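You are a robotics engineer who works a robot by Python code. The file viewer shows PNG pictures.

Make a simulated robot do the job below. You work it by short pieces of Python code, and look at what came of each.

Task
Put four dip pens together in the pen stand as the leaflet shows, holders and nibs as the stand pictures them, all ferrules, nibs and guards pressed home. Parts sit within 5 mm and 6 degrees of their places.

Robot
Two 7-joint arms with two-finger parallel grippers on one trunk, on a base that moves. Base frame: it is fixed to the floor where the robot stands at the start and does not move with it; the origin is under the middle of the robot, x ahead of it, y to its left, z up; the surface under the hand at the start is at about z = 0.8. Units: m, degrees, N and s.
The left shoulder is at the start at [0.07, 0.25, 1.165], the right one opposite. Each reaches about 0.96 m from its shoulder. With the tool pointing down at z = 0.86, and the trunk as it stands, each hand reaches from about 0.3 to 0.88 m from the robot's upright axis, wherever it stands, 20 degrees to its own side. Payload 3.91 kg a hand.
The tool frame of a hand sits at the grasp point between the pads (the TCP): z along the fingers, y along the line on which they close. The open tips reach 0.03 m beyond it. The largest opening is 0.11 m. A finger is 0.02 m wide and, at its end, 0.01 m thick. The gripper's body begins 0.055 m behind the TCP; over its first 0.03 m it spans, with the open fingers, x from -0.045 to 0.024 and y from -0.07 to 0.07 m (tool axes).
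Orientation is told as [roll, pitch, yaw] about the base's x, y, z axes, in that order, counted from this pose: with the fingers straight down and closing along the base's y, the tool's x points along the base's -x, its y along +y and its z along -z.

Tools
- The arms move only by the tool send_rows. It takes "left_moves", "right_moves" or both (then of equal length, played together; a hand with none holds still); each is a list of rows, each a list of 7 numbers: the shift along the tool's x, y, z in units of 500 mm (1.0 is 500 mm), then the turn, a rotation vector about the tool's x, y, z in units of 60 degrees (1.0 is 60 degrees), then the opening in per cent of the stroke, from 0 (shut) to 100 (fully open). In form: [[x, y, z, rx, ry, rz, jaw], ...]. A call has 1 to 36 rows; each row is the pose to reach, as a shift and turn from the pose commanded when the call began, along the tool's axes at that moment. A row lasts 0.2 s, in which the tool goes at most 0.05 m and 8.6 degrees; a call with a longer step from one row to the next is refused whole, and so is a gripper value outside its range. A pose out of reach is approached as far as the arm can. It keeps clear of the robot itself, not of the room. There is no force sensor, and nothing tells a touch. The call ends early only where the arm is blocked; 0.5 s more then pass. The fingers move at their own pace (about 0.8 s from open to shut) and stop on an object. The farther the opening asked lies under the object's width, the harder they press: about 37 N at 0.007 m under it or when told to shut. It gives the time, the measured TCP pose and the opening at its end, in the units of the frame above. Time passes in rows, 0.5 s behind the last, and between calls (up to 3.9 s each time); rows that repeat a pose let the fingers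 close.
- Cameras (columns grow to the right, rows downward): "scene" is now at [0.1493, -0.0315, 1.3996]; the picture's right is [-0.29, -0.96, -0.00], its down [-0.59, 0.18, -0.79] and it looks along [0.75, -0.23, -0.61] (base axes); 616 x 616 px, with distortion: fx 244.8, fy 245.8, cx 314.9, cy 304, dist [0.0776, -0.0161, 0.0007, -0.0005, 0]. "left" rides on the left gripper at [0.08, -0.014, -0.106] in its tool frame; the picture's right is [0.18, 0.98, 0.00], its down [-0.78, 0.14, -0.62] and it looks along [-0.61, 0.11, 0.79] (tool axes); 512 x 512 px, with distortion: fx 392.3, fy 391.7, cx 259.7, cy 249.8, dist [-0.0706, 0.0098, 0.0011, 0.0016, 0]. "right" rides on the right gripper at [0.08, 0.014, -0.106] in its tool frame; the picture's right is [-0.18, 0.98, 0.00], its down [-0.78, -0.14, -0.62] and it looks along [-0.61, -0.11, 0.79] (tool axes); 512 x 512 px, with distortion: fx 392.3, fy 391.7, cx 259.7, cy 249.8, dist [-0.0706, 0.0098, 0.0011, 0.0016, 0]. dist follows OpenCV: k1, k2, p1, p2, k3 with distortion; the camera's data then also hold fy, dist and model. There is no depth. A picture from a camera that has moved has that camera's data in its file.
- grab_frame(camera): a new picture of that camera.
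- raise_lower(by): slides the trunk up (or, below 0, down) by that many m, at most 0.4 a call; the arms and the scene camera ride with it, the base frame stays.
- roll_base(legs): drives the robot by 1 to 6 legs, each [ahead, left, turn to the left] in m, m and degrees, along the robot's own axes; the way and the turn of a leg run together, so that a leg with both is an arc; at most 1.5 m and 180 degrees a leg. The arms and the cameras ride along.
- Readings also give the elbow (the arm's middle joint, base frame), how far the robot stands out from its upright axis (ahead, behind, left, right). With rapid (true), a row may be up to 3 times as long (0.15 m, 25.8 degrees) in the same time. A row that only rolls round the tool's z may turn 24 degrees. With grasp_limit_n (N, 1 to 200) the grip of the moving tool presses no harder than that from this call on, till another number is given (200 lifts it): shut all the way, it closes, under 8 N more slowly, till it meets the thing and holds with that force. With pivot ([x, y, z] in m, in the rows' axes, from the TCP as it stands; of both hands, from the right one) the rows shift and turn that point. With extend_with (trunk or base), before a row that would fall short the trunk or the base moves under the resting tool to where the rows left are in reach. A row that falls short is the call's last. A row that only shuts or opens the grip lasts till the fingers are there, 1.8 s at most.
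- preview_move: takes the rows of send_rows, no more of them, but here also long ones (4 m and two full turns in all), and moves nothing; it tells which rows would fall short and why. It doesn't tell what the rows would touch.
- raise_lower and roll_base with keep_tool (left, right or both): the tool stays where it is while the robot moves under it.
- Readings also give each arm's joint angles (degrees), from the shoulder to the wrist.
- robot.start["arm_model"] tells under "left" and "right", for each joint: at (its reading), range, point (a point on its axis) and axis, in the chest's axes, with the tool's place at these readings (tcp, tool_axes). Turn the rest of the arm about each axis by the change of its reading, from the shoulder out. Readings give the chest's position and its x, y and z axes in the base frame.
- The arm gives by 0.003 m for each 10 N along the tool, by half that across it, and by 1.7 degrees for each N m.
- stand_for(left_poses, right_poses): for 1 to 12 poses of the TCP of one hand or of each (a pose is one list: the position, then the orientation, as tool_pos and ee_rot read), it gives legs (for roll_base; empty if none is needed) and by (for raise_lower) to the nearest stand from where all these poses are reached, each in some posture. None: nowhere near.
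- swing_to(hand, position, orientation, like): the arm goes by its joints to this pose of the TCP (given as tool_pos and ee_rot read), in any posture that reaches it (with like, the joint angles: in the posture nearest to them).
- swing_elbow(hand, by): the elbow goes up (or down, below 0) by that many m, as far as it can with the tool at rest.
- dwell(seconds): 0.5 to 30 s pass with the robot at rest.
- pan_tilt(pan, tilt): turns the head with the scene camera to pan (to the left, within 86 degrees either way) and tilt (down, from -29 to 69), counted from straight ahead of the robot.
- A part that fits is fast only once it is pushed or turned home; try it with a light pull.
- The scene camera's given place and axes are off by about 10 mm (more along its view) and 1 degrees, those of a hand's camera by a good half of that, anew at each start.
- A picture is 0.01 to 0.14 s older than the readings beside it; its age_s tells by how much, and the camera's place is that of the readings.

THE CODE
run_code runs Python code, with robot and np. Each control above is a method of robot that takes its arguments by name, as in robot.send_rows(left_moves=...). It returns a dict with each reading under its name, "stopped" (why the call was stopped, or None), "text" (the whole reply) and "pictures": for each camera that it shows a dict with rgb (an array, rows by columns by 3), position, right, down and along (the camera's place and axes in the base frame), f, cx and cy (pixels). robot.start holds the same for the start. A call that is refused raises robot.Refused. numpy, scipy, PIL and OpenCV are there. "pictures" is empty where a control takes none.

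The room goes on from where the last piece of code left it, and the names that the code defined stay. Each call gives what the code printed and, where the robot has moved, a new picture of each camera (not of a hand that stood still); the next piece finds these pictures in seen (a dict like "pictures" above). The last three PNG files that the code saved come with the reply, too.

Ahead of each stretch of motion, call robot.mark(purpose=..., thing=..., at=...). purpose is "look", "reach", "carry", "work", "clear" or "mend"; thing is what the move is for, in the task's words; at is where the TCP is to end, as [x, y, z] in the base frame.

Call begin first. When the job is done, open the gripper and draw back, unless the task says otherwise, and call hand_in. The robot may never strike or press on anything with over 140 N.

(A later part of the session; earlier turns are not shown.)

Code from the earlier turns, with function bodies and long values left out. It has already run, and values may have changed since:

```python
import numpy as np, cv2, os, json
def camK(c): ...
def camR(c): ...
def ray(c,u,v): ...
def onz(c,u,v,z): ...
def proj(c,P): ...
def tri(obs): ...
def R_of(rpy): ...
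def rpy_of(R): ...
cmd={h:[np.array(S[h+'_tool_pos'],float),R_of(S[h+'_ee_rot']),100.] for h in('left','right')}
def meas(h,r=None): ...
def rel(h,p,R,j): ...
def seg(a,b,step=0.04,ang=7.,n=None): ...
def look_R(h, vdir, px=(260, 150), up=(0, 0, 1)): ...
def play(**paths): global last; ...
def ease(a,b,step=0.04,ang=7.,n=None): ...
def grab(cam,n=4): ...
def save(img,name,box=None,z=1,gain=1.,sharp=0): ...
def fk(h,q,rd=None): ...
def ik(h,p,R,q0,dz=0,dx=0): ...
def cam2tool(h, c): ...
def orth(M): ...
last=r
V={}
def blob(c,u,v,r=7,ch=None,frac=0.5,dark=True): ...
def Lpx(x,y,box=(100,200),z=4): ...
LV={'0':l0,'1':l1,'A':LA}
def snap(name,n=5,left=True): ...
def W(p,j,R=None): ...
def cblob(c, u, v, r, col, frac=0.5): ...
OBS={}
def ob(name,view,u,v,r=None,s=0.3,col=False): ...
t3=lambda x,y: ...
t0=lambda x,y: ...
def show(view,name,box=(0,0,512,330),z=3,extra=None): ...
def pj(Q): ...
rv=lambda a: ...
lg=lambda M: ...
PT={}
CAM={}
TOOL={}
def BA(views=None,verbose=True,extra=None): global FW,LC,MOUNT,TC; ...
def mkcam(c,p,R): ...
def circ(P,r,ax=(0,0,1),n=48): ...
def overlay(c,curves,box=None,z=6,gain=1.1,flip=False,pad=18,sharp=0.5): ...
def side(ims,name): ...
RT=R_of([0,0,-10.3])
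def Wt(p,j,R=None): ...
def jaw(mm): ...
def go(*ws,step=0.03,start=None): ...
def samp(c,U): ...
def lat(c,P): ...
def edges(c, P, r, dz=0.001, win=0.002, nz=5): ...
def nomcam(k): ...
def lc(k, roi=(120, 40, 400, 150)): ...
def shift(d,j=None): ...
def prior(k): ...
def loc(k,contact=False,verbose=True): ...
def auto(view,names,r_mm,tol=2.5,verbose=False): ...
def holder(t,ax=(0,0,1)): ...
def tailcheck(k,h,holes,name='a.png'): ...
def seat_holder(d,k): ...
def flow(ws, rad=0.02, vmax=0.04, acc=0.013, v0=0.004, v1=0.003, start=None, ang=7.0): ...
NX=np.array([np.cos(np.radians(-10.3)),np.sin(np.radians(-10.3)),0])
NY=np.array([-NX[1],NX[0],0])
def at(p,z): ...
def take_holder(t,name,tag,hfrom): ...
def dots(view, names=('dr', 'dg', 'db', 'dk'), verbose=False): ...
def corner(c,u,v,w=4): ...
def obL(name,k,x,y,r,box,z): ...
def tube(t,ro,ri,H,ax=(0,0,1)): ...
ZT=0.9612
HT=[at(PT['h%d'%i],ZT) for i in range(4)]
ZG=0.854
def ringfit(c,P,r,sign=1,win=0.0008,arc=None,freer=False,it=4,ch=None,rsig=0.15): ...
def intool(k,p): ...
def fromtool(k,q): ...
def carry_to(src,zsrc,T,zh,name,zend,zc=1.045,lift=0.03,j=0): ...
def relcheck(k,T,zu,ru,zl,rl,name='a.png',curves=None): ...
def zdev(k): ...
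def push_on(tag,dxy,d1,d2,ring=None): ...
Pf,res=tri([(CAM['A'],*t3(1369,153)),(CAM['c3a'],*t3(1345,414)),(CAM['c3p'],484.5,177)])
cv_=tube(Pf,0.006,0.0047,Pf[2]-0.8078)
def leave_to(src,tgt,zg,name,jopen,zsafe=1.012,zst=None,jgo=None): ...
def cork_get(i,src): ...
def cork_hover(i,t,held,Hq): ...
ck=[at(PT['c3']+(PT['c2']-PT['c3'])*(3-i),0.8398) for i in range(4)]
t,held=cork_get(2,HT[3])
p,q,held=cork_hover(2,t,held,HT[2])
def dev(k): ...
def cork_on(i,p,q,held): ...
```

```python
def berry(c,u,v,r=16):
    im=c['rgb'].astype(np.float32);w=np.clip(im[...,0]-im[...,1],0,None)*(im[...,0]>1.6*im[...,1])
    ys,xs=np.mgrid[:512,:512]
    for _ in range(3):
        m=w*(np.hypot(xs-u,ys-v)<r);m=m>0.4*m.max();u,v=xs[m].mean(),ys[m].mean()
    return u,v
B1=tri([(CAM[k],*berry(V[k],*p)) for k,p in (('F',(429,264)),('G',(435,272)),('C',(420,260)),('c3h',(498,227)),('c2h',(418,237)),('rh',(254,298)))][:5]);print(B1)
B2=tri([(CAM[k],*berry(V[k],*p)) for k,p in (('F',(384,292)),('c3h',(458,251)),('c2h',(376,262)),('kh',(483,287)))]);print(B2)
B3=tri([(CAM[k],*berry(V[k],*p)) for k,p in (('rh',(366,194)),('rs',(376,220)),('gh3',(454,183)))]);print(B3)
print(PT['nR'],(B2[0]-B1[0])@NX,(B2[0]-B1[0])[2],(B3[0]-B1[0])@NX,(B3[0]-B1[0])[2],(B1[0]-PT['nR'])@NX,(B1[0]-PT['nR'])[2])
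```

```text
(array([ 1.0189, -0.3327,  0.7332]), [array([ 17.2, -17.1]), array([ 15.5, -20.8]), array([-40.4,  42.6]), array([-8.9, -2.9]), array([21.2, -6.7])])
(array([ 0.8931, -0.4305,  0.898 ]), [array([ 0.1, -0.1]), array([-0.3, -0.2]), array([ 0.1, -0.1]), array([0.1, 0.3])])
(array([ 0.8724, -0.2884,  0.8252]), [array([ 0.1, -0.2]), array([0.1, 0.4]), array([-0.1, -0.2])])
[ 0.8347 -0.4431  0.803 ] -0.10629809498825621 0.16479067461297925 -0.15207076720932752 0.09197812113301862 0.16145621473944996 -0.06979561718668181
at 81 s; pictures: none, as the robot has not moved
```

```python
B1=tri([(CAM[k],*berry(V[k],*p)) for k,p in (('F',(429,264)),('G',(435,272)),('c3h',(498,227)),('c2h',(418,237)))]);print(B1)
B3=tri([(CAM[k],*berry(V[k],*p)) for k,p in (('rh',(366,194)),('rs',(376,220)),('gh3',(454,183)),('C',(420,260)))]);print(B3)
B4=tri([(CAM[k],*berry(V[k],*p)) for k,p in (('rh',(397,235)),('rs',(410,266)),('gh3',(490,223)))]);print(B4)
BB=np.array([B1[0],B2[0],B3[0],B4[0]]);cm=BB.mean(0);nn=np.linalg.svd(BB-cm)[2][2];nn*=np.sign(nn[2]);print(nn,(BB-cm)@nn*1e3)
ca=np.cross([0,0,1],nn);ca/=np.linalg.norm(ca);ca*=np.sign(ca[1]);cb=np.cross(ca,nn);cb*=np.sign(cb[2]);print(ca,cb)
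def onplane(c,u,v,P,n):
    d=ray(c,u,v);return c['position']+d*((P-c['position'])@n)/(d@n)
PATCH={}
UZ=np.array([0,0,1.])
for i,n in enumerate(('dr','dg','db','dk')):
    PATCH[n+'P']=(PT[n]-NY*0.002,NY,UZ,0.013,0.0125);PATCH[n+'Q']=(PT[n]-NY*0.04,NY,UZ,0.016,0.0125)
for i,b in enumerate(BB): PATCH['be%d'%i]=(b-nn*((b-cm)@nn),ca,cb,0.014,0.014)
for i,(k,p) in enumerate([('F',(392,208)),('F',(442,195)),('F',(472,203)),('gh3',(400,212)),('gh3',(340,220)),('rh',(430,200)),('rh',(470,205))]):
    PATCH['tw%d'%i]=(onplane(CAM[k],*p,cm,nn),ca,cb,0.016,0.016)
REFS=['B','C','D','F','G','H','M','kh','gh3','rh','rs','gr','c3i','c3s2','c2h','c2s2']
gm=np.zeros((512,512),np.uint8)
cv2.fillPoly(gm,[np.array([(0,345),(135,322),(165,232),(198,186),(240,182),(250,120),(272,120),(276,174),(326,172),(350,210),(378,298),(511,284),(511,511),(0,511)])],1)
def rect(c,pa,m=0,res=0.0005):
    P,a,b,wa,wb=pa;na=int(round(wa/res))+m;nb=int(round(wb/res))+m
    Q=P+(np.arange(-na,na+1)*res)[None,:,None]*a+(np.arange(-nb,nb+1)*res)[:,None,None]*b
    if ((Q.reshape(-1,3)-c['position'])@c['along']).min()<0.03: return None
    U=proj(c,Q.reshape(-1,3)).reshape(Q.shape[0],Q.shape[1],2).astype(np.float32)
    if U.min()<0 or U.max()>511: return None
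    Ui=U[m:U.shape[0]-m,m:U.shape[1]-m].round().astype(int)
    if gm[Ui[...,1],Ui[...,0]].any(): return None
    return cv2.remap(c['rgb'].astype(np.float32),U[...,0],U[...,1],cv2.INTER_CUBIC)
def patches(k,verbose=False):
    c=CAM.get(k) or loc(k,verbose=False);m=9;res=0.0005;got={}
    for n,pa in PATCH.items():
        I=rect(c,pa,m)
        if I is None: continue
        vd=lambda cc:(pa[0]-cc['position'])/np.linalg.norm(pa[0]-cc['position'])
        refs=sorted([r for r in REFS if r!=k],key=lambda r:-vd(CAM[r])@vd(c));offs=[]
        for r_ in refs:
            T=rect(CAM[r_],pa)
            if T is None: continue
            M=cv2.matchTemplate(I,T,cv2.TM_CCOEFF_NORMED);j,i=np.unravel_index(M.argmax(),M.shape)
            if M.max()<0.93 or min(i,j)==0 or max(i,j)==2*m: continue
            W_=M[j-1:j+2,i-1:i+2];g=np.array([W_[1,2]-W_[1,0],W_[2,1]-W_[0,1]])/2
            H=np.array([[W_[1,2]+W_[1,0]-2*W_[1,1],(W_[2,2]+W_[0,0]-W_[0,2]-W_[2,0])/4],[0,W_[2,1]+W_[0,1]-2*W_[1,1]]]);H[1,0]=H[0,1]
            offs.append((np.array([i,j])-m-np.linalg.solve(H,g))*res)
            if len(offs)==3: break
        if offs:
            o=np.median(offs,0);u=proj(c,pa[0]+o[0]*pa[1]+o[1]*pa[2])[0];PT[n]=pa[0];OBS.setdefault(n,{})[k]=(u[0],u[1],0.35);got[n]=(u-proj(c,pa[0])[0]).round(1).tolist()
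    if verbose: print(k,got)
    return len(got)
def fix(k,contact=False):
    CAM.pop(k,None);loc(k,contact,False);patches(k);loc(k,contact,False);dots(k);n=patches(k);loc(k,contact,False)
    ns=[x for x in OBS if k in OBS[x] and x in PT];e=np.array([proj(CAM[k],PT[x])[0]-OBS[x][k][:2] for x in ns]).reshape(-1,2)
    print(k,'tool',TOOL[k][0],'dev',(dev(k)*1e3).round(2),(lg(TOOL[k][1]@prior(k)[1].T)*1e3).round(1),'n',len(ns),'rms px',np.sqrt((e**2).mean()).round(2) if len(ns) else None)
for k in ('c2i','c3h','c2s1','c3s1','c2r','gh'): fix(k)
```

```text
(array([ 0.8909, -0.3926,  0.8844]), [array([0.1, 0.1]), array([-0.,  0.]), array([-0.1, -0.1]), array([-0.,  0.])])
(array([ 0.8724, -0.2884,  0.8252]), [array([ 0.1, -0.2]), array([0.1, 0.4]), array([-0.1, -0.2]), array([-0.,  0.])])
(array([ 0.8936, -0.2754,  0.8568]), [array([ 0.1, -0.2]), array([0.1, 0.4]), array([-0.2, -0.2])])
[-0.8473  0.1394  0.5125] [ 0.0626 -0.0468 -0.0064 -0.0094]
[ 0.1624  0.9867 -0.    ] [ 0.5057 -0.0832  0.8587]
c2i tool [ 0.7503 -0.477   1.0103] dev [-0.35 -1.16 -0.37] [-2.9  0.6 -0.1] n 16 rms px 0.09
c3h tool [ 0.737  -0.5428  1.0327] dev [-0.63  0.09  0.37] [ 0.7  1.  -0.4] n 10 rms px 0.1
c2s1 tool [ 0.7505 -0.4752  1.0009] dev [-0.24  0.11 -0.77] [-1.9  0.6 -0. ] n 15 rms px 0.08
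c3s1 tool [ 0.7383 -0.5432  1.0005] dev [-0.04  0.18  0.17] [ 0.9  0.1 -0.7] n 8 rms px 0.11
c2r tool [ 0.7508 -0.4757  0.9637] dev [ 0.05 -0.39  0.33] [-0.8  0.5 -0.1] n 13 rms px 0.05
gh tool [ 0.7623 -0.4108  0.9891] dev [-0.42 -1.36  0.15] [-0.9  0.8  1.4] n 15 rms px 0.17
at 81 s; pictures: none, as the robot has not moved
```

```python
def cork_hover(i,t,held,Hq):
    tag='c%d'%i
    T=Hq-RT@np.array([held[0],held[1],0]);zh=ZT+0.024+0.033+held[2]
    carry_to(t,ZG,T,zh,'cork grip',0.963)
    k=tag+'h';snap(k);fix(k)
    p,r_,e=ringfit(CAM[k],fromtool(k,held),0.0049);print('cork',(p-HT[i])*1e3,e,intool(k,p)*1e3);held=intool(k,p)
    q,r_,e2=ringfit(CAM[k],Hq,0.003,win=0.0012);print('top',(q-HT[i])*1e3,e2)
    cv_=tube(p,0.0073,0.0049,0.033)+[circ(q,0.003,n=16),circ(q,0.0044,n=20)]
    side([overlay(CAM[k],cv_,z=6),overlay(lc(k),cv_,z=8,flip=True)],'a.png')
    assert e<0.15 and e2<0.12
    return p,q,held
def push_on(tag,dxy,d1,d2,ring=None):
    play(right=flow([shift([dxy[0],dxy[1],-0.8]),shift([dxy[0],dxy[1],-d1])],vmax=0.005,rad=0.0005))
    snap(tag+'1');fix(tag+'1',True)
    dz=dev(tag+'1')[2]
    if ring is not None:
        p,_,e=ringfit(CAM[tag+'1'],fromtool(tag+'1',ring[0]),ring[1]);sl=intool(tag+'1',p)-ring[0];print('slip',sl*1e3,e)
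        if np.abs(sl).max()>0.0008: return False
    if dz>0.002: return False
    if d2>d1:
        play(right=flow([shift([0,0,-(d2-d1)])],vmax=0.012))
        snap(tag+'2');fix(tag+'2',True)
    return True
def cork_on(i,p,q,held):
    tag='c%d'%i;k=tag+'h'
    d=(q-p+0.2*dev(k))*1e3
    play(right=flow([shift([d[0],d[1],-21.5])],vmax=0.012))
    k=tag+'i';snap(k);fix(k)
    p,r_,e=ringfit(CAM[k],fromtool(k,held),0.0049);d=(q-p)*1e3;print('to go',d,e)
    n=lat(CAM[k],q)
    u=np.median([edges(CAM[k],at(q,z),0.0072,0.0012,0.0012)[0] for z in (0.966,0.968,0.970)]);l=np.median([edges(CAM[k],at(q,z),0.0044,0.0012,0.0012)[0] for z in(0.935,0.942,0.949)])
    print('lateral by edges',l-u,'by rings',d@n)
    if np.hypot(*d[:2])>1.0 or abs(l-u-d@n)>0.7: print('too far');return False
    d=d+0.4*((l-u)-d@n)*n
    dz=(p[2]-0.033-0.9165)*1e3
    ok=push_on(tag+'s',d[:2]*0.9,9,dz+1.0,(held,0.0049))
    if ok:
        robot.mark(purpose='clear',thing='cork grip',at=list(at(q,1.012)))
        play(right=[shift([0,0,0],25)]);k=tag+'r';snap(k);fix(k)
        side([overlay(CAM[k],tube(at(HT[i],0.9495),0.0073,0.0044,0.033)+[circ(HT[i],0.003)],z=6),overlay(LV[k],[],box=(225,90,310,240),z=6,flip=True)],'b.png')
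    return ok
t,held=cork_get(1,HT[2])
p,q,held=cork_hover(1,t,held,HT[1])
print(cork_on(1,p,q,held))
```

```text
right t 84.7 pos [ 0.6019 -0.2295  0.8547] rpy [-0.1, 0.1, -10.3] open 0.0279 err mm [-1.8 -0.3  0.6] deg [-0.14  0.13  0.07]
c1p camtool [ 0.6035 -0.2292  0.8546] d [-0.21 -0.01  0.44] [ -0.14  -0.01 -10.35]
c1p tool [ 0.6031 -0.2293  0.8543] dev [-0.2  0.   0.3 -0.6  0.3 -0.1] res 
cork at [ 0.603  -0.2299  0.8398] 0.09909428581225653 in tool [-0.0548 -0.5354 14.4554]
right t 85.3 pos [ 0.6019 -0.2296  0.8546] rpy [-0.1, 0.1, -10.3] open 0.0136 err mm [-1.8 -0.4  0.5] deg [-0.14  0.13  0.07]
c1g camtool [ 0.6035 -0.2294  0.8544] d [-0.14 -0.17  0.34] [ -0.13   0.06 -10.35]
c1g tool [ 0.6031 -0.2294  0.8542] dev [-0.1 -0.1  0.2 -0.5  0.5 -0.1] res 
held [-0.3503 -0.0685 14.4122] 0.15677364642748265
right t 89.3 pos [ 0.762  -0.4111  1.0333] rpy [-0.1, 0.1, -10.3] open 0.0136 err mm [-0.6 -1.6  0.7] deg [-0.14  0.13  0.07]
c1h camtool [ 0.7621 -0.4101  1.0328] d [-0.42 -0.58  0.22] [ -0.28   0.12 -10.4 ]
c1h tool [ 0.7621 -0.4103  1.0324] dev [-0.3  -1.   -0.23] [-1.7  1.4 -0.4] n 16 rms px 0.13
cork [-0.3062 -1.0729 56.773 ] 0.08108437016716159 [-0.3716 -0.1096 14.4123]
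top [-0.0266  0.0452  0.    ] 0.08478752793458838
right t 90.3 pos [ 0.7624 -0.4083  1.0112] rpy [-0.1, 0.1, -10.3] open 0.0136 err mm [-0.4  0.3  0.1] deg [-0.14  0.13  0.07]
c1i camtool [ 0.7634 -0.4081  1.0106] d [ 0.66  0.45 -0.48] [ -0.24   0.11 -10.27]
c1i tool [ 0.7624 -0.4086  1.011 ] dev [-0.21 -0.26 -0.14] [-1.9  1.6  0.1] n 16 rms px 0.1
to go [ -0.0333  -0.5055 -35.3548] 0.09368291903423424
lateral by edges -0.25 by rings -0.48528575565107496
right t 91.0 pos [ 0.7623 -0.4095  1.003 ] rpy [-0.1, 0.2, -10.4] open 0.0136 err mm [-0.5 -0.5  0.9] deg [-0.12  0.23 -0.03]
c1s1 camtool [ 0.7627 -0.4082  1.0029] d [-0.06  0.75  0.83] [ -0.24   0.11 -10.32]
c1s1 tool [ 0.7623 -0.4092  1.0027] dev [-0.26 -0.45  0.62] [-2.7  3.1 -1. ] n 16 rms px 0.09
slip [-0.0235  0.0006 -0.0001] 0.10943495697770607
right t 92.3 pos [ 0.7603 -0.4085  0.9667] rpy [-0.1, 0.1, -10.4] open 0.0136 err mm [-2.5  0.5  3.7] deg [-0.14  0.13 -0.03]
c1s2 camtool [ 0.7618 -0.4082  0.9637] d [-0.96  0.77  0.68] [ -0.24   0.04 -10.36]
c1s2 tool [ 0.7612 -0.4083  0.9649] dev [-1.38  0.55  1.88] [-2.5  1.3 -0.8] n 13 rms px 0.07
right t 92.8 pos [ 0.7622 -0.4076  0.9649] rpy [-0.1, 0.2, -10.4] open 0.0278 err mm [-0.6  1.4  1.9] deg [-0.12  0.23 -0.03]
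c1r camtool [ 0.7643 -0.4081  0.9643] d [1.51 0.83 1.24] [ -0.15   0.12 -10.39]
c1r tool [ 0.7622 -0.4081  0.9638] dev [-0.35  0.74  0.76] [-0.4  1.7 -0.3] n 13 rms px 0.09
True
at 93 s; pictures: scene, right, a.png, b.png
```

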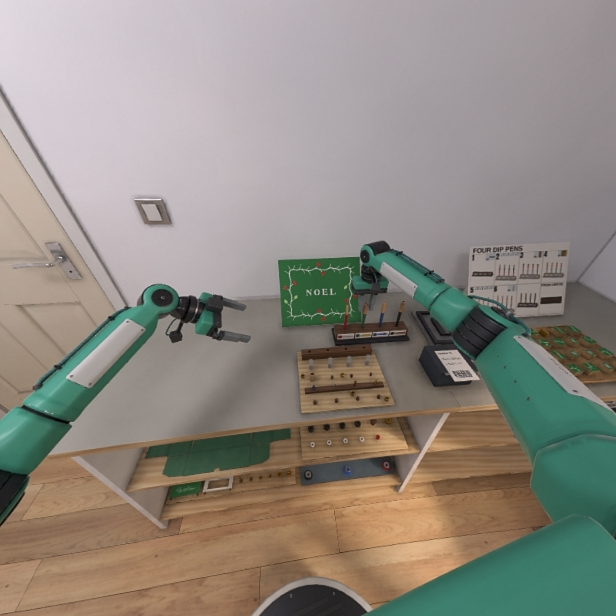

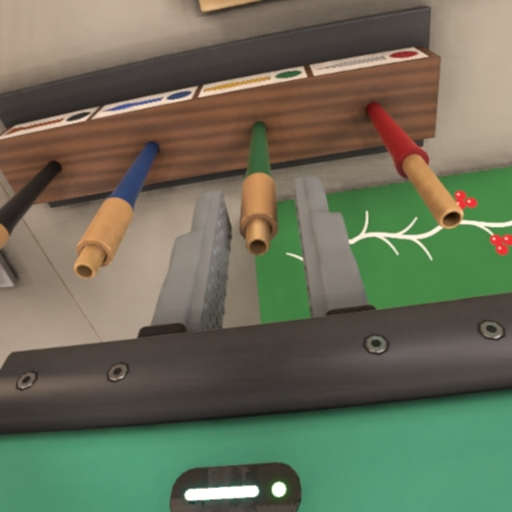

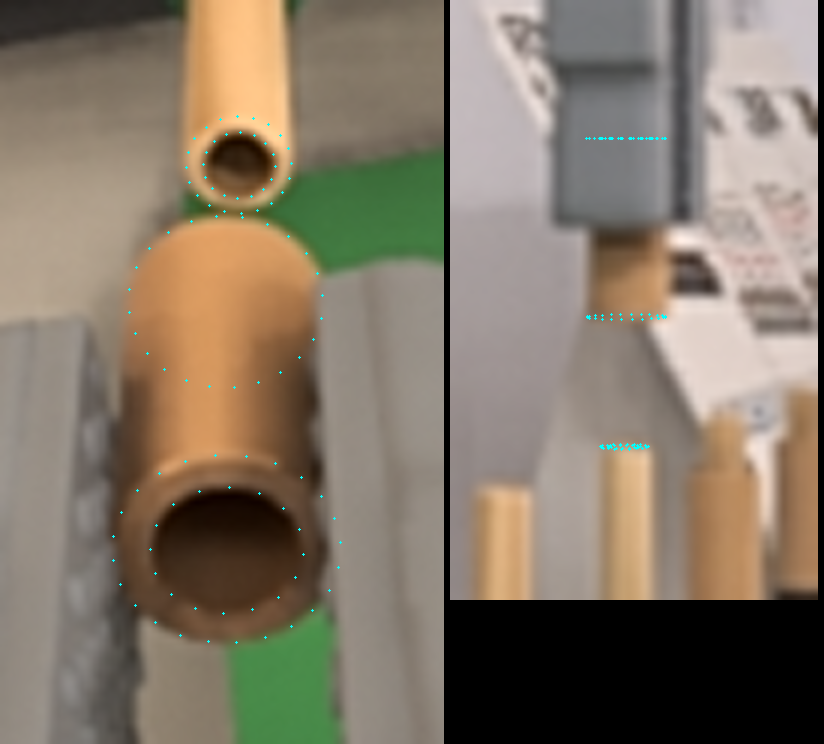

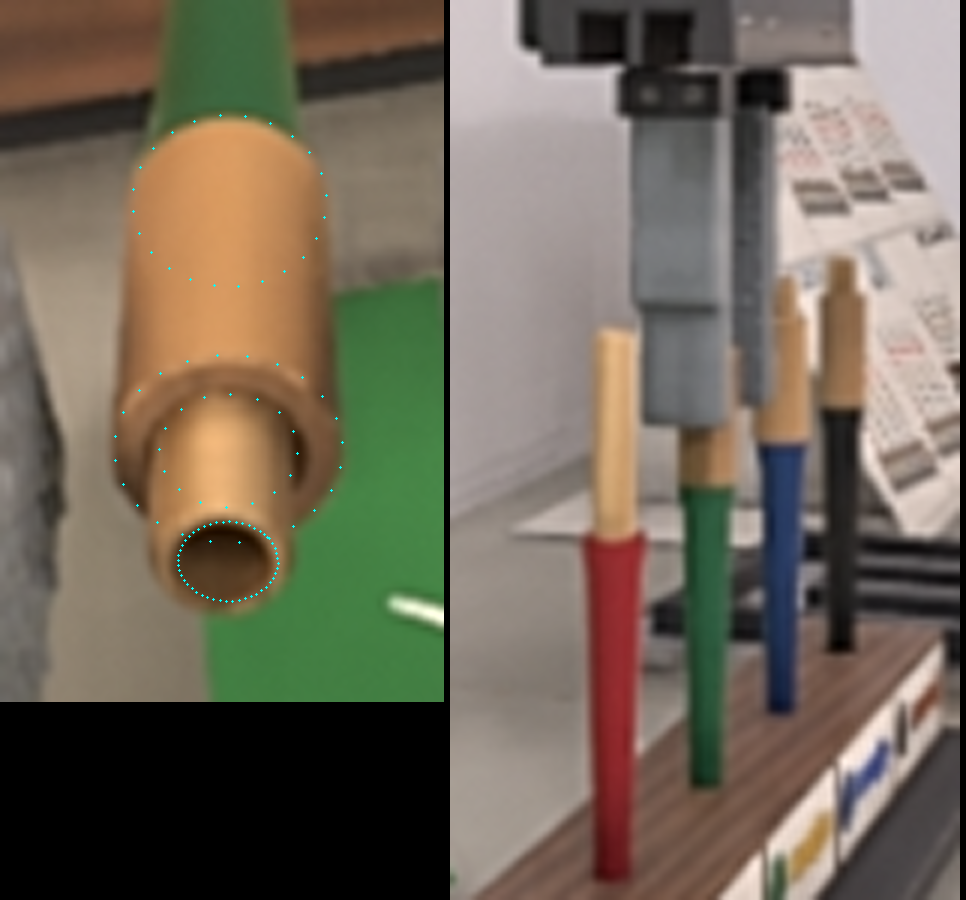

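```python
t,held=cork_get(0,HT[1])
p,q,held=cork_hover(0,t,held,HT[0])
print(cork_on(0,p,q,held))
save(V['c0p']['rgb'],'c.png',(0,0,512,330),2,sharp=0.7)
```

```text
right t 97.2 pos [ 0.6141 -0.1646  0.8538] rpy [-0.1, 0.2, -10.4] open 0.0278 err mm [-1.3  0.5 -0.4] deg [-0.12  0.23 -0.03]
c0p camtool [ 0.6149 -0.1644  0.8532] d [-0.58  0.7  -0.99] [ -0.12   0.1  -10.36]
c0p tool [ 0.6147 -0.165   0.8538] dev [-0.1  0.3 -0.2 -0.4  0.9 -0.4] res 
cork at [ 0.6158 -0.1655  0.8398] 0.07233352215531023 in tool [-1.1696 -0.3741 13.9814]
right t 98.0 pos [ 0.6147 -0.1645  0.8554] rpy [-0.1, 0.2, -10.4] open 0.0134 err mm [-0.7  0.6  1.2] deg [-0.12  0.23 -0.03]
c0g camtool [ 0.6158 -0.1656  0.8541] d [ 0.34 -0.42 -0.05] [ -0.23   0.02 -10.36]
c0g tool [ 0.615  -0.1652  0.8543] dev [ 0.2  0.1  0.3 -0.7  0.7 -0.4] res 
held [-0.7706 -0.1705 14.4555] 0.1601911586553727
right t 101.8 pos [ 0.7733 -0.3427  1.0335] rpy [-0.1, 0.0, -10.3] open 0.0134 err mm [-1.  -0.3  0.8] deg [-0.15  0.03  0.07]
c0h camtool [ 0.7746 -0.3423  1.032 ] d [ 0.25  0.12 -0.7 ] [ -0.13  -0.05 -10.49]
c0h tool [ 0.7736 -0.3425  1.0325] dev [-0.47 -0.34 -0.12] [-1.1  0.7 -0.6] n 15 rms px 0.16
cork [-0.4528 -0.4399 56.8781] 0.08093561035346739 [-0.8156 -0.2497 14.4555]
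top [0.1181 0.0001 0.    ] 0.06406021649403396
right t 102.9 pos [ 0.7737 -0.3419  1.0105] rpy [-0.1, 0.0, -10.3] open 0.0134 err mm [-1.1  0.1 -0.7] deg [-0.15  0.03  0.07]
c0i camtool [ 0.7737 -0.3403  1.0111] d [-1.1   1.71 -0.07] [ -0.13  -0.06 -10.29]
c0i tool [ 0.7735 -0.3419  1.0111] dev [-0.96 -0.11 -0.03] [-1.9  0.9 -0.5] n 14 rms px 0.14
to go [  0.5873  -0.1346 -35.4711] 0.09135876457298804
lateral by edges 0.75 by rings 0.0756290944837581
right t 103.7 pos [ 0.774  -0.3411  1.0029] rpy [-0.1, 0.1, -10.3] open 0.0134 err mm [-1.4  0.8  0.7] deg [-0.14  0.13  0.07]
c0s1 camtool [ 0.7754 -0.3418  1.0009] d [ 0.02  0.15 -1.25] [ -0.22  -0.06 -10.36]
c0s1 tool [ 0.7746 -0.3412  1.0019] dev [-0.48  0.52 -0.21] [-2.5  1.3 -0.6] n 13 rms px 0.14
slip [-0.0013  0.0073 -0.    ] 0.08717836496399023
right t 104.9 pos [ 0.7751 -0.3431  0.9633] rpy [-0.1, 0.1, -10.3] open 0.0134 err mm [-0.3 -1.2  0.3] deg [-0.14  0.13  0.07]
c0s2 camtool [ 0.7757 -0.3416  0.9633] d [0.34 0.32 0.28] [ -0.14  -0.05 -10.34]
c0s2 tool [ 0.7749 -0.3421  0.963 ] dev [-0.18 -0.34 -0.02] [-1.5  1.2 -0.4] n 11 rms px 0.11
right t 105.4 pos [ 0.7747 -0.3431  0.9629] rpy [0.0, 0.2, -10.2] open 0.0281 err mm [-0.7 -1.2 -0.1] deg [-0.02  0.21  0.17]
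c0r camtool [ 0.7754 -0.3415  0.9629] d [-0.03  0.39 -0.15] [ -0.13   0.04 -10.34]
c0r tool [ 0.7744 -0.3421  0.9625] dev [-0.72 -0.33 -0.48] [-0.5  1.6 -0.2] n 10 rms px 0.13
True
at 105 s; pictures: scene, right, a.png, b.png, c.png
```

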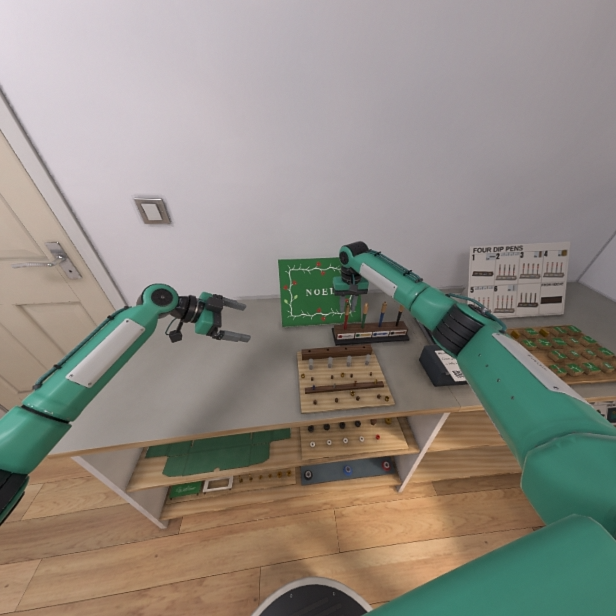

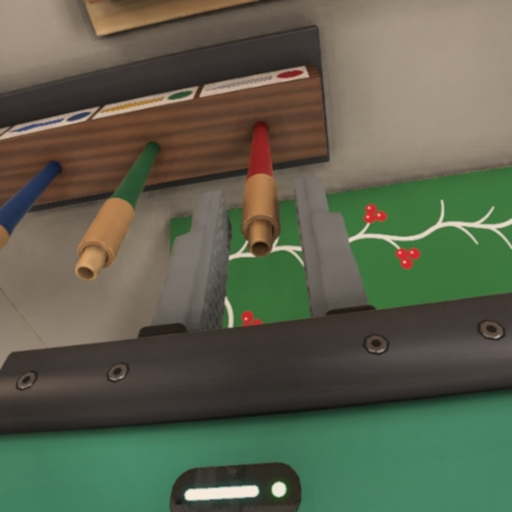

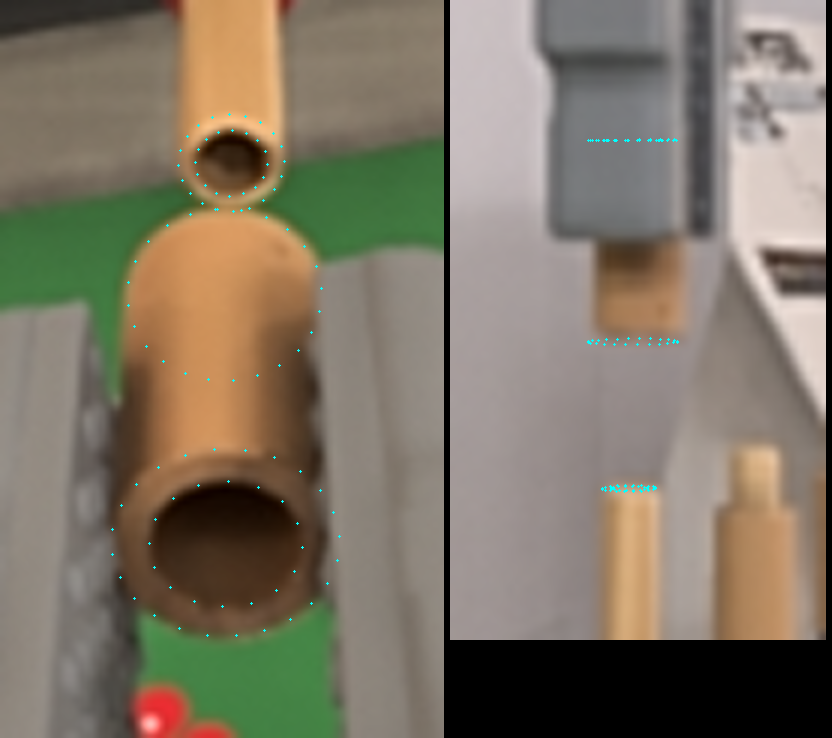

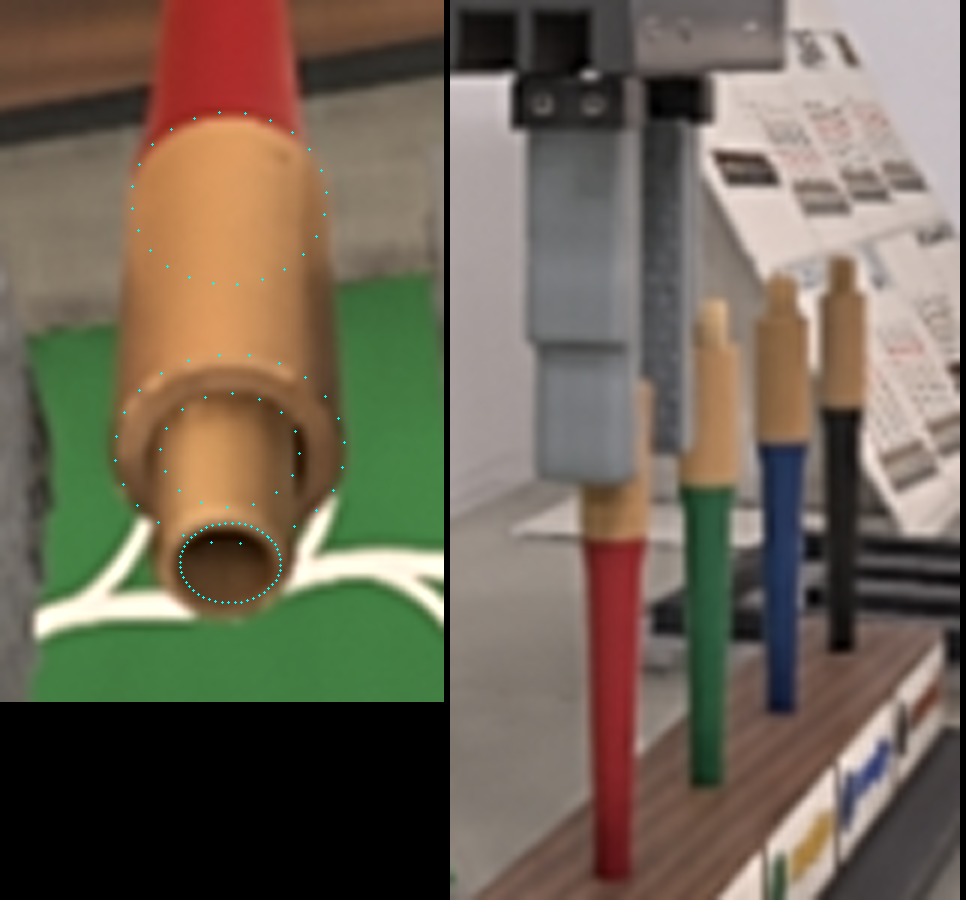

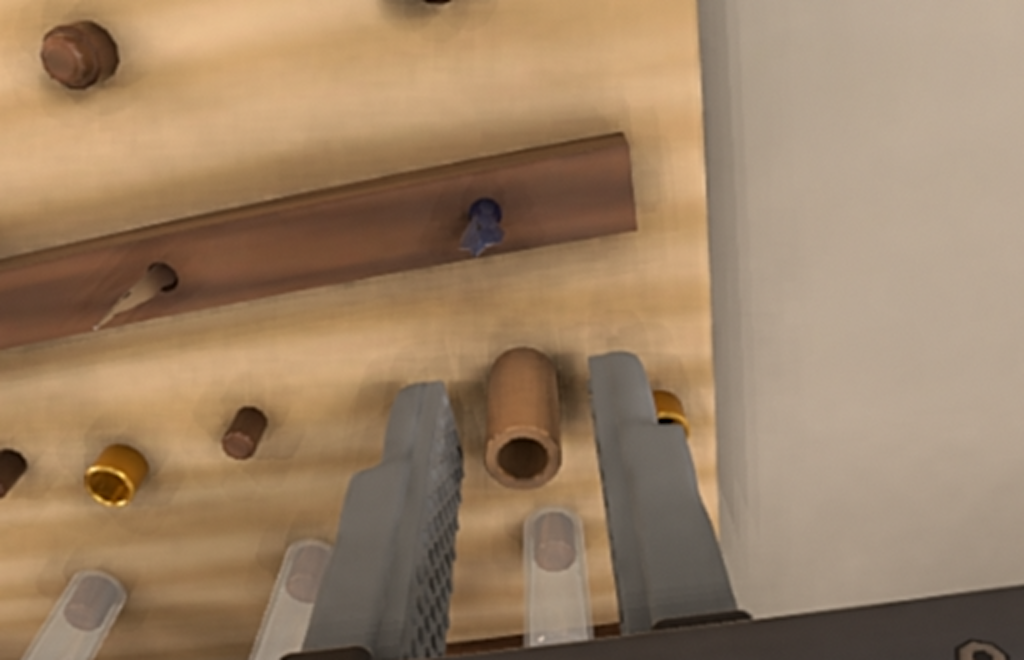

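```python
ZB=0.807;ZF=0.8172
for k in ('c2p','c1p','c0p','c3p','c3a'): 
    if k not in CAM: loc(k)
side([overlay(V[k],[],box=(0,0,512,300),z=1.8) for k in ('c2p','c1p')],'a.png')
L=lc('c3a')
for n,p in dict(f3=(1351,684),f2=(1315,845),f1=(975,848),p3=(1326,708),p2=(1383,822),p1=(1456,974)).items(): print(n,onz(L,*Lpx(*p,(180,300),5),ZF if n[0]=='f' else 0.822))
print('f3',onz(CAM['0'],*t0(752,151),ZF),'p3',onz(CAM['0'],*t0(817,187),0.822))
for k,px in (('A',t3(1369,153)),('c3a',t3(1345,414)),('c3p',(484.5,177)),('c0p',(55,243))):
    p=onz(CAM[k],*px,ZF);print(k,p,ringfit(CAM[k],p,0.0047,freer=True))
print('f0',onz(CAM['c0p'],335,217,ZF))
```

```text
f3 [ 0.4882 -0.3617  0.8172]
f2 [ 0.5312 -0.2703  0.8172]
f1 [ 0.6047 -0.267   0.8172]
p3 [ 0.5052 -0.3337  0.822 ]
p2 [ 0.5164 -0.271   0.822 ]
p1 [ 0.5281 -0.208   0.822 ]
f3 [ 0.4879 -0.3621  0.8172] p3 [ 0.4981 -0.3465  0.822 ]
A [ 0.6023 -0.2662  0.8172] (array([ 0.6026, -0.2661,  0.8172]), np.float64(0.004478753391751693), np.float64(0.1543544288912476))
c3a [ 0.6019 -0.2663  0.8172] (array([ 0.6027, -0.266 ,  0.8172]), np.float64(0.004775755716202197), np.float64(0.15620637959276285))
c3p [ 0.6041 -0.2657  0.8172] (array([ 0.6026, -0.2659,  0.8172]), np.float64(0.00482136007916415), np.float64(0.12457988578533041))
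c0p [ 0.6036 -0.2657  0.8172] (array([ 0.6033, -0.2661,  0.8172]), np.float64(0.004670108225128364), np.float64(0.11235416977351578))
f0 [ 0.636  -0.1378  0.8172]
at 105 s; pictures: a.png
```

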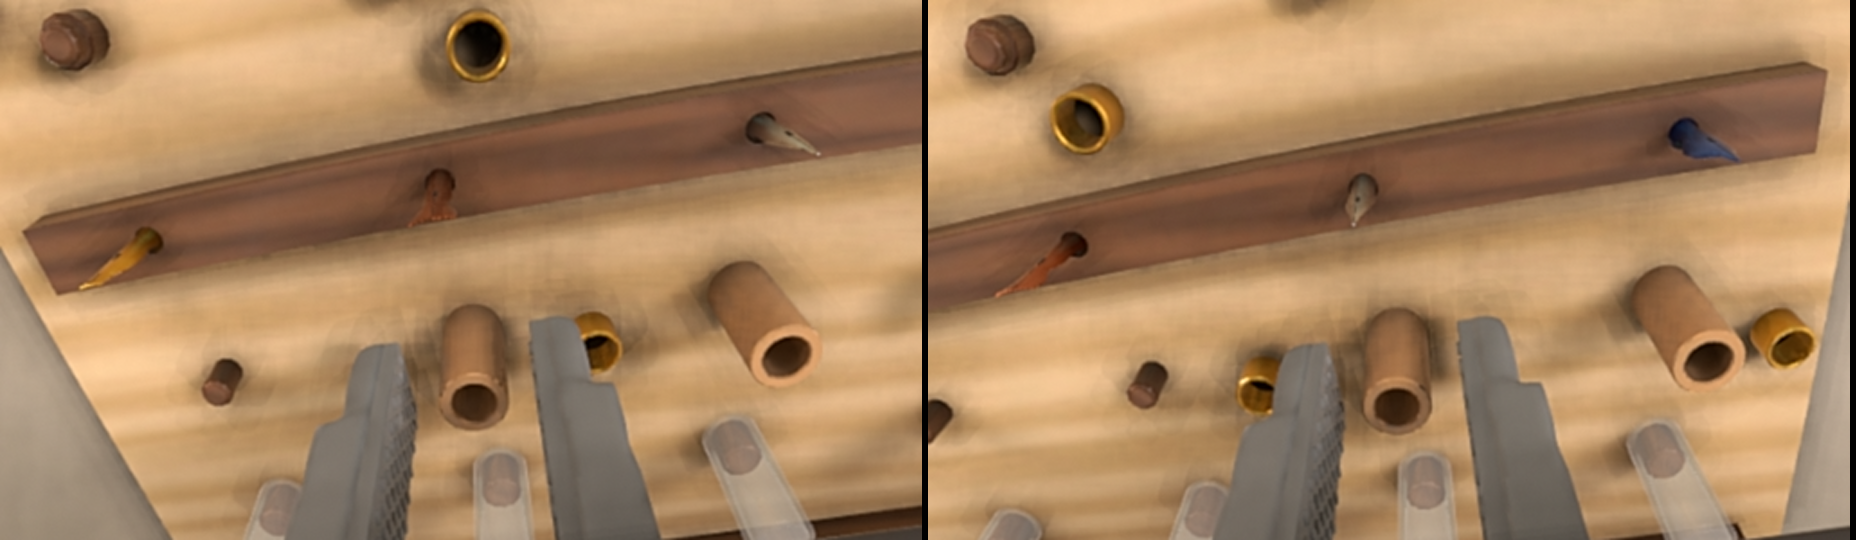

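```python
F={}
for n,k,px in (('f0','c1p',((1790-928)/1.8,345/1.8)),('f2','c2p',(478/1.8,45/1.8)),('f2b','c1p',((1082-928)/1.8,123/1.8)),('f2c','c3p',(458,2))):
    p=onz(CAM[k],*px,ZF);r_=ringfit(CAM[k],p,0.0047,freer=True,win=0.0012);print(n,r_);F[n]=r_[0]
F['f1']=np.array([0.6028,-0.266,ZF]);F['f3']=np.array([0.488,-0.362,ZF])
print('peg3',onz(CAM['c2p'],58/1.8,43/1.8,0.822),'peg2',onz(CAM['c1p'],(985-928)/1.8,48/1.8,0.822),'peg1',onz(CAM['c0p'],62/2,57/2,0.822))
ZGF=0.8405
t=F['f0']
robot.mark(purpose='reach',thing='ferrule',at=list(at(t,ZGF)))
play(right=flow([Wt(at(HT[0],1.012),25)+[0.025],Wt(at(HT[0]-0.05*NX,1.012),22),Wt(at(t,0.91),20),Wt(at(t,ZGF+0.018),20)+[0.02]],rad=0.025))
snap('f0a');loc('f0a')
p,r_,e=ringfit(CAM['f0a'],t,0.0047,win=0.0012);print(p,e,intool('f0a',p)*1e3)
side([overlay(CAM['f0a'],tube(p,0.0058,0.0047,0.010),z=10,pad=30)],'a.png')
```

```text
f0 (array([ 0.6345, -0.1395,  0.8172]), np.float64(0.004880430462987365), np.float64(0.14049651071566793))
f2 (array([ 0.531 , -0.2698,  0.8172]), np.float64(0.004723589876570968), np.float64(0.11810706410666895))
f2b (array([ 0.5311, -0.2703,  0.8172]), np.float64(0.004801399473268272), np.float64(0.10843952050358839))
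f2c (array([ 0.5317, -0.2708,  0.8172]), np.float64(0.00438258350564066), np.float64(0.15838967815135827))
peg3 [ 0.5014 -0.3404  0.822 ] peg2 [ 0.513  -0.2768  0.822 ] peg1 [ 0.5251 -0.2127  0.822 ]
right t 109.3 pos [ 0.6348 -0.1406  0.8589] rpy [-0.1, 0.2, -10.3] open 0.0222 err mm [-0.3 -1.2  0.2] deg [-0.12  0.23  0.07]
f0a camtool [ 0.6349 -0.1402  0.8566] d [-0.19 -0.79 -2.06] [ -0.4    0.18 -10.4 ]
f0a tool [ 0.6347 -0.1398  0.8582] dev [ 0.1 -0.4 -0.3 -0.9  1.3 -0.3] res 
[ 0.6346 -0.1393  0.8172] 0.15073443315771087 [ 0.1412  0.5553 41.0412]
at 109 s; pictures: scene, right, a.png
```

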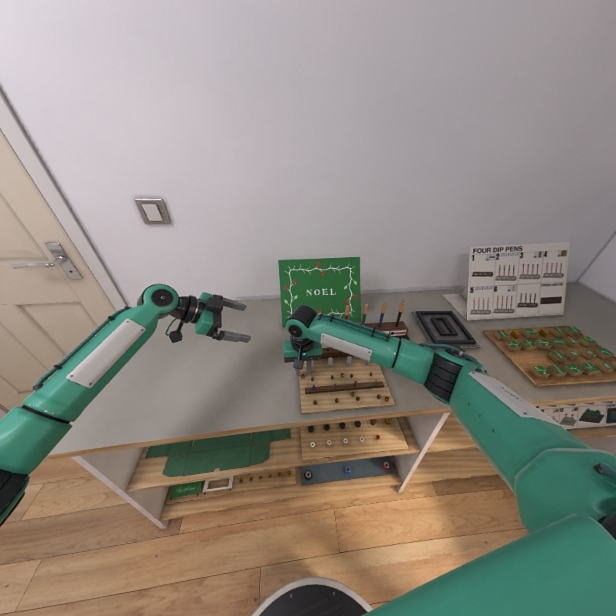

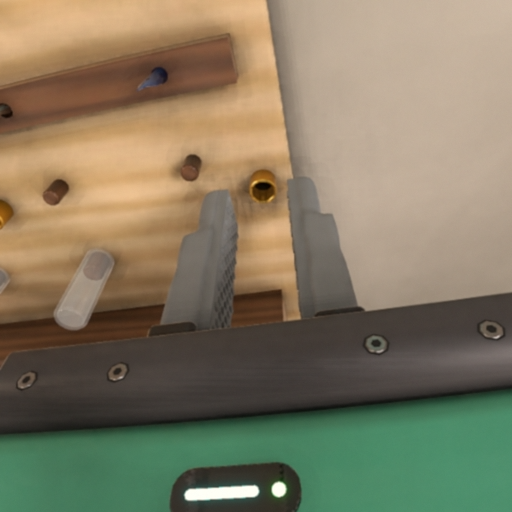

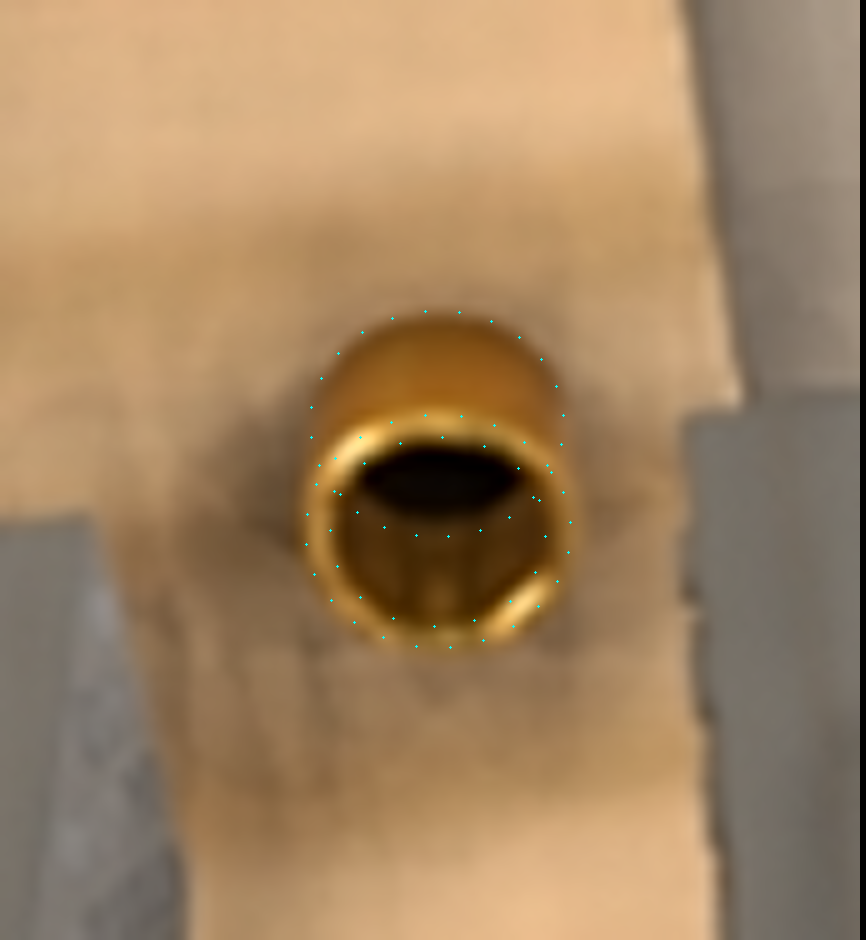

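```python
def fer_fit(k,P):
    # rim of the ferrule: the outer lip's far side and the inner lip
    return ringfit(CAM[k],P,0.0047,win=0.0007)
def fer_grasp(tag,p,R=None):
    k=tag+'a';d=(p-TOOL[k][0]+0.3*dev(k))*1e3
    R=cmd['right'][1];d=d+R@np.array([0,0.15,0])
    dz=(ZGF-prior(k)[0][2])*1e3
    play(right=flow([shift([d[0],d[1],dz])],vmax=0.01))
    snap(tag+'p');loc(tag+'p')
    p1,_,e=fer_fit(tag+'p',p);print('before',intool(tag+'p',p1)*1e3,e)
    play(right=[shift([0,0,0],0)])
    assert 0.009<last['right_opening']<0.0125
    snap(tag+'g');loc(tag+'g')
    q=intool(tag+'p',p1);q[1]=-0.00015;q[2]=(q[2]+TOOL[tag+'g'][0][2]-ZF)/2
    p2,_,e=fer_fit(tag+'g',fromtool(tag+'g',q));held=intool(tag+'g',p2);print('held',held*1e3,e)
    return held
def fer_hover(tag,i,t,held,Hq):
    T=Hq-RT@np.array([held[0],held[1],0]);zh=ZT+0.021+0.010+held[2]
    carry_to(t,ZGF,T,zh,'ferrule',0.984,lift=0.02)
    k=tag+'h';snap(k);fix(k)
    p,r_,e=fer_fit(k,fromtool(k,held));print('ferrule',(p-HT[i])*1e3,e,intool(k,p)*1e3);held=intool(k,p)
    q,r_,e2=ringfit(CAM[k],Hq,0.003,win=0.0012);print('top',(q-HT[i])*1e3,e2)
    cv_=tube(p,0.0058,0.0047,0.010)+[circ(q,0.003,n=16),circ(q,0.0044,n=20)]
    side([overlay(CAM[k],cv_,z=9),overlay(lc(k),cv_,z=11,flip=True)],'a.png')
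    return p,q,held
held=fer_grasp('f0',p)
p,q,held=fer_hover('f0',0,t,held,HT[0])
side([overlay(CAM[k],tube(fromtool(k,held),0.0058,0.0047,0.010),z=9) for k in('f0p','f0g')],'b.png')
```

```text
right t 110.3 pos [ 0.6361 -0.1393  0.8415] rpy [-0.1, 0.2, -10.3] open 0.0222 err mm [ 1.  -0.5  0.8] deg [-0.12  0.23  0.07]
f0p camtool [ 0.6357 -0.1394  0.8405] d [ 0.61 -0.61 -0.25] [ -0.32   0.16 -10.39]
f0p tool [ 0.6351 -0.1391  0.8407] dev [ 0.6 -0.2  0.2 -0.8  1.2 -0.2] res 
before [ 0.6348 -0.2059 23.4604] 0.13619669239918158
right t 110.9 pos [ 0.6361 -0.139   0.8414] rpy [-0.1, 0.3, -10.3] open 0.0104 err mm [ 1.  -0.2  0.7] deg [-0.1   0.33  0.07]
f0g camtool [ 0.6357 -0.1391  0.8403] d [ 0.59 -0.3  -0.43] [ -0.32   0.22 -10.39]
f0g tool [ 0.6351 -0.139   0.8406] dev [ 0.6 -0.1  0.1 -0.8  1.6 -0.2] res 
held [ 0.3572 -0.2521 23.43  ] 0.18200746504667756
right t 114.5 pos [ 0.7751 -0.3439  1.0168] rpy [-0.2, -0.1, -10.4] open 0.0104 err mm [-0.3 -1.4  1.1] deg [-0.27 -0.05 -0.03]
f0h camtool [ 0.7759 -0.3419  1.0173] d [0.47 0.58 1.62] [ -0.19  -0.17 -10.42]
f0h tool [ 0.7756 -0.343   1.0162] dev [ 0.4  -0.69  0.55] [-2.9 -0.5 -0.8] n 14 rms px 0.17
ferrule [ 0.5214 -0.4558 31.5516] 0.214116058516787 [ 0.2988  0.0609 23.4292]
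top [ 0.5555 -0.3915  0.    ] 0.05195162687664518
at 115 s; pictures: scene, right, a.png, b.png
```

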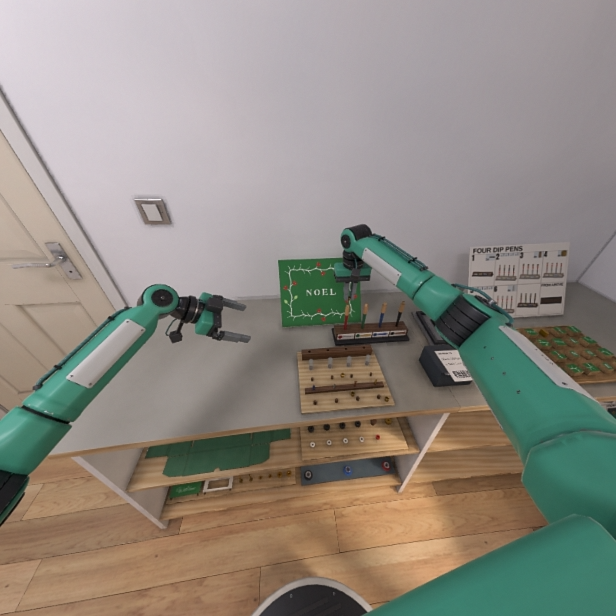

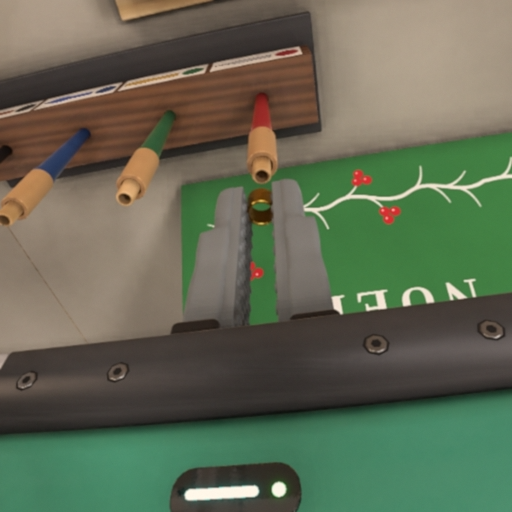

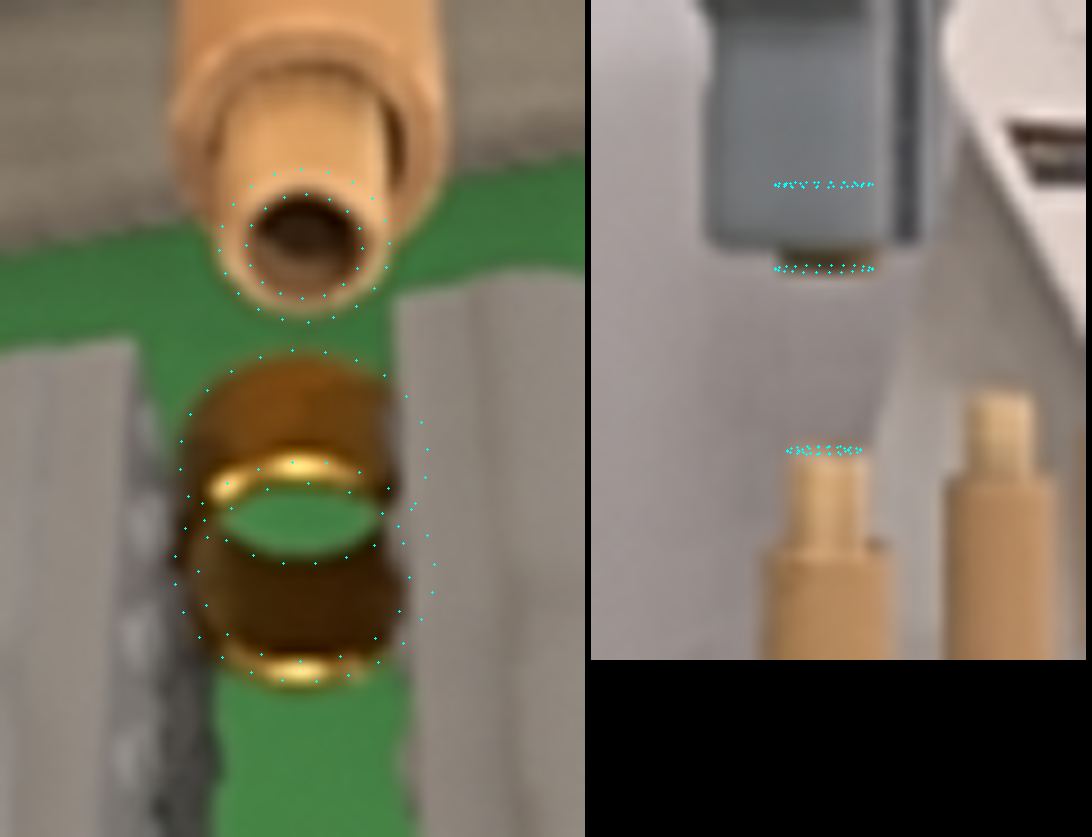

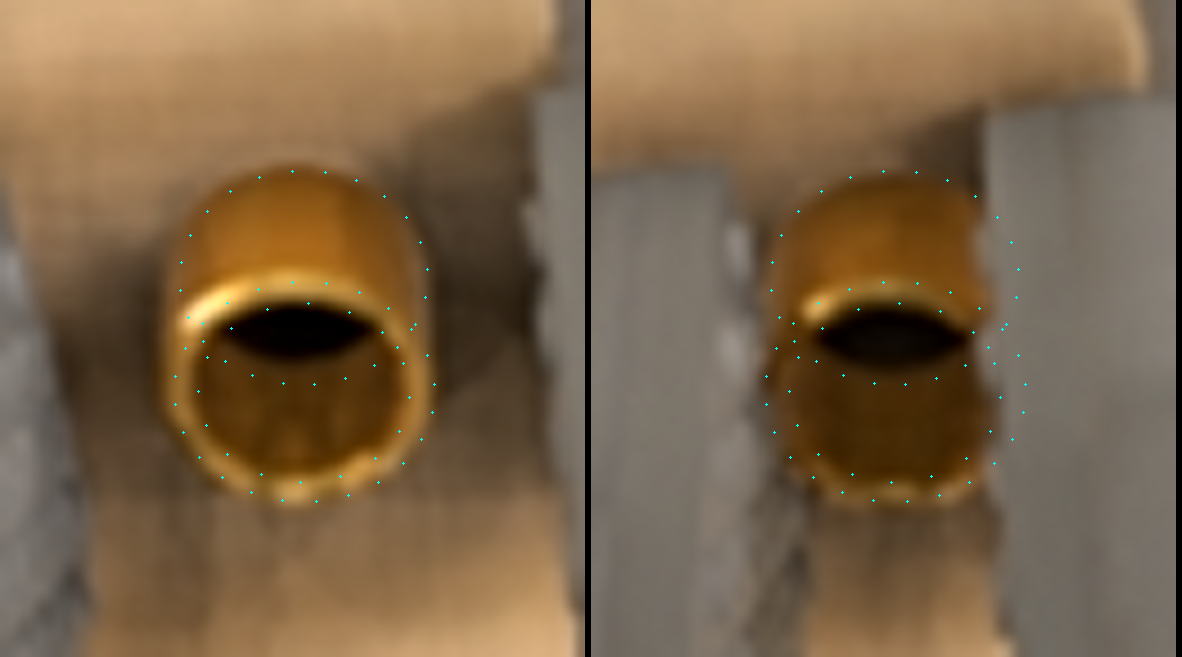

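```python
def edge1(c,P,d,win=0.001,wid=0.0012):
    # offset along d of the strongest colour edge near P
    e=np.cross([0,0,1],d);s=np.arange(-win-0.0005,win+0.0005,0.00004)
    Q=np.array(P)+s[None,:,None]*d+np.linspace(-wid,wid,5)[:,None,None]*e
    I=samp(c,proj(c,Q.reshape(-1,3))).reshape(5,len(s),3).mean(0);g=np.linalg.norm(np.gradient(I,axis=0),axis=1)*(np.abs(s)<win)
    i=g.argmax();a=b=i
    while a>0 and g[a-1]>0.6*g[i]:a-=1
    while b<len(s)-1 and g[b+1]>0.6*g[i]:b+=1
    w=g[a:b+1]-0.6*g[i];return (s[a:b+1]*w).sum()/w.sum()
def fer_held(k,held):
    q=np.array(held);q[1]=-0.00018;P=fromtool(k,q);c=CAM[k];d=P-c['position'];d[2]=0;d/=np.linalg.norm(d)
    a=edge1(c,P-UZ*0.010-d*0.0058,d,0.0009);b=edge1(c,P-UZ*0.010+d*0.0047,d,0.0009);e=edge1(c,P-d*0.0047,d,0.0007)
    print('near foot, far inner foot, near lip (mm)',np.round([a*1e3,b*1e3,e*1e3],2))
    return intool(k,P+d*(a+b)/2)*[1,0,1]+[0,-0.00018,0]
held=fer_held('f0h',held);print(held*1e3)
def fer_mouth(tag,i,q,held):
    k=tag+'h';p=fromtool(k,held);d=(q-p+0.3*dev(k))*1e3
    play(right=flow([shift([d[0],d[1],-(p[2]-0.010-ZT)*1e3+1.8])],vmax=0.012))
    k=tag+'i';snap(k);fix(k)
    p=fromtool(k,held);d=(q-p)*1e3;print('to go',d)
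    cv_=tube(p,0.0058,0.0047,0.010)+[circ(q,0.0044,n=20),circ(at(q,0.9505),0.0073,n=24)]
    side([overlay(CAM[k],cv_,z=10),overlay(lc(k),cv_,z=14,flip=True,pad=12)],'a.png')
    return d
d=fer_mouth('f0',0,q,held)
```

```text
near foot, far inner foot, near lip (mm) [ 0.23  0.51 -0.39]
[-0.0628 -0.18   23.4298]
right t 115.5 pos [ 0.7749 -0.3434  0.9966] rpy [-0.2, -0.1, -10.4] open 0.0104 err mm [-0.4 -1.   0.7] deg [-0.27 -0.05 -0.03]
f0i camtool [ 0.7755 -0.3427  0.9958] d [ 0.19 -0.36 -0.11] [ -0.17  -0.26 -10.4 ]
f0i tool [ 0.7753 -0.3433  0.9962] dev [ 0.28 -1.16  0.36] [-2.7 -0.8 -1.2] n 13 rms px 0.14
to go [ -0.0082   0.696  -11.6109]
at 116 s; pictures: scene, right, a.png
```

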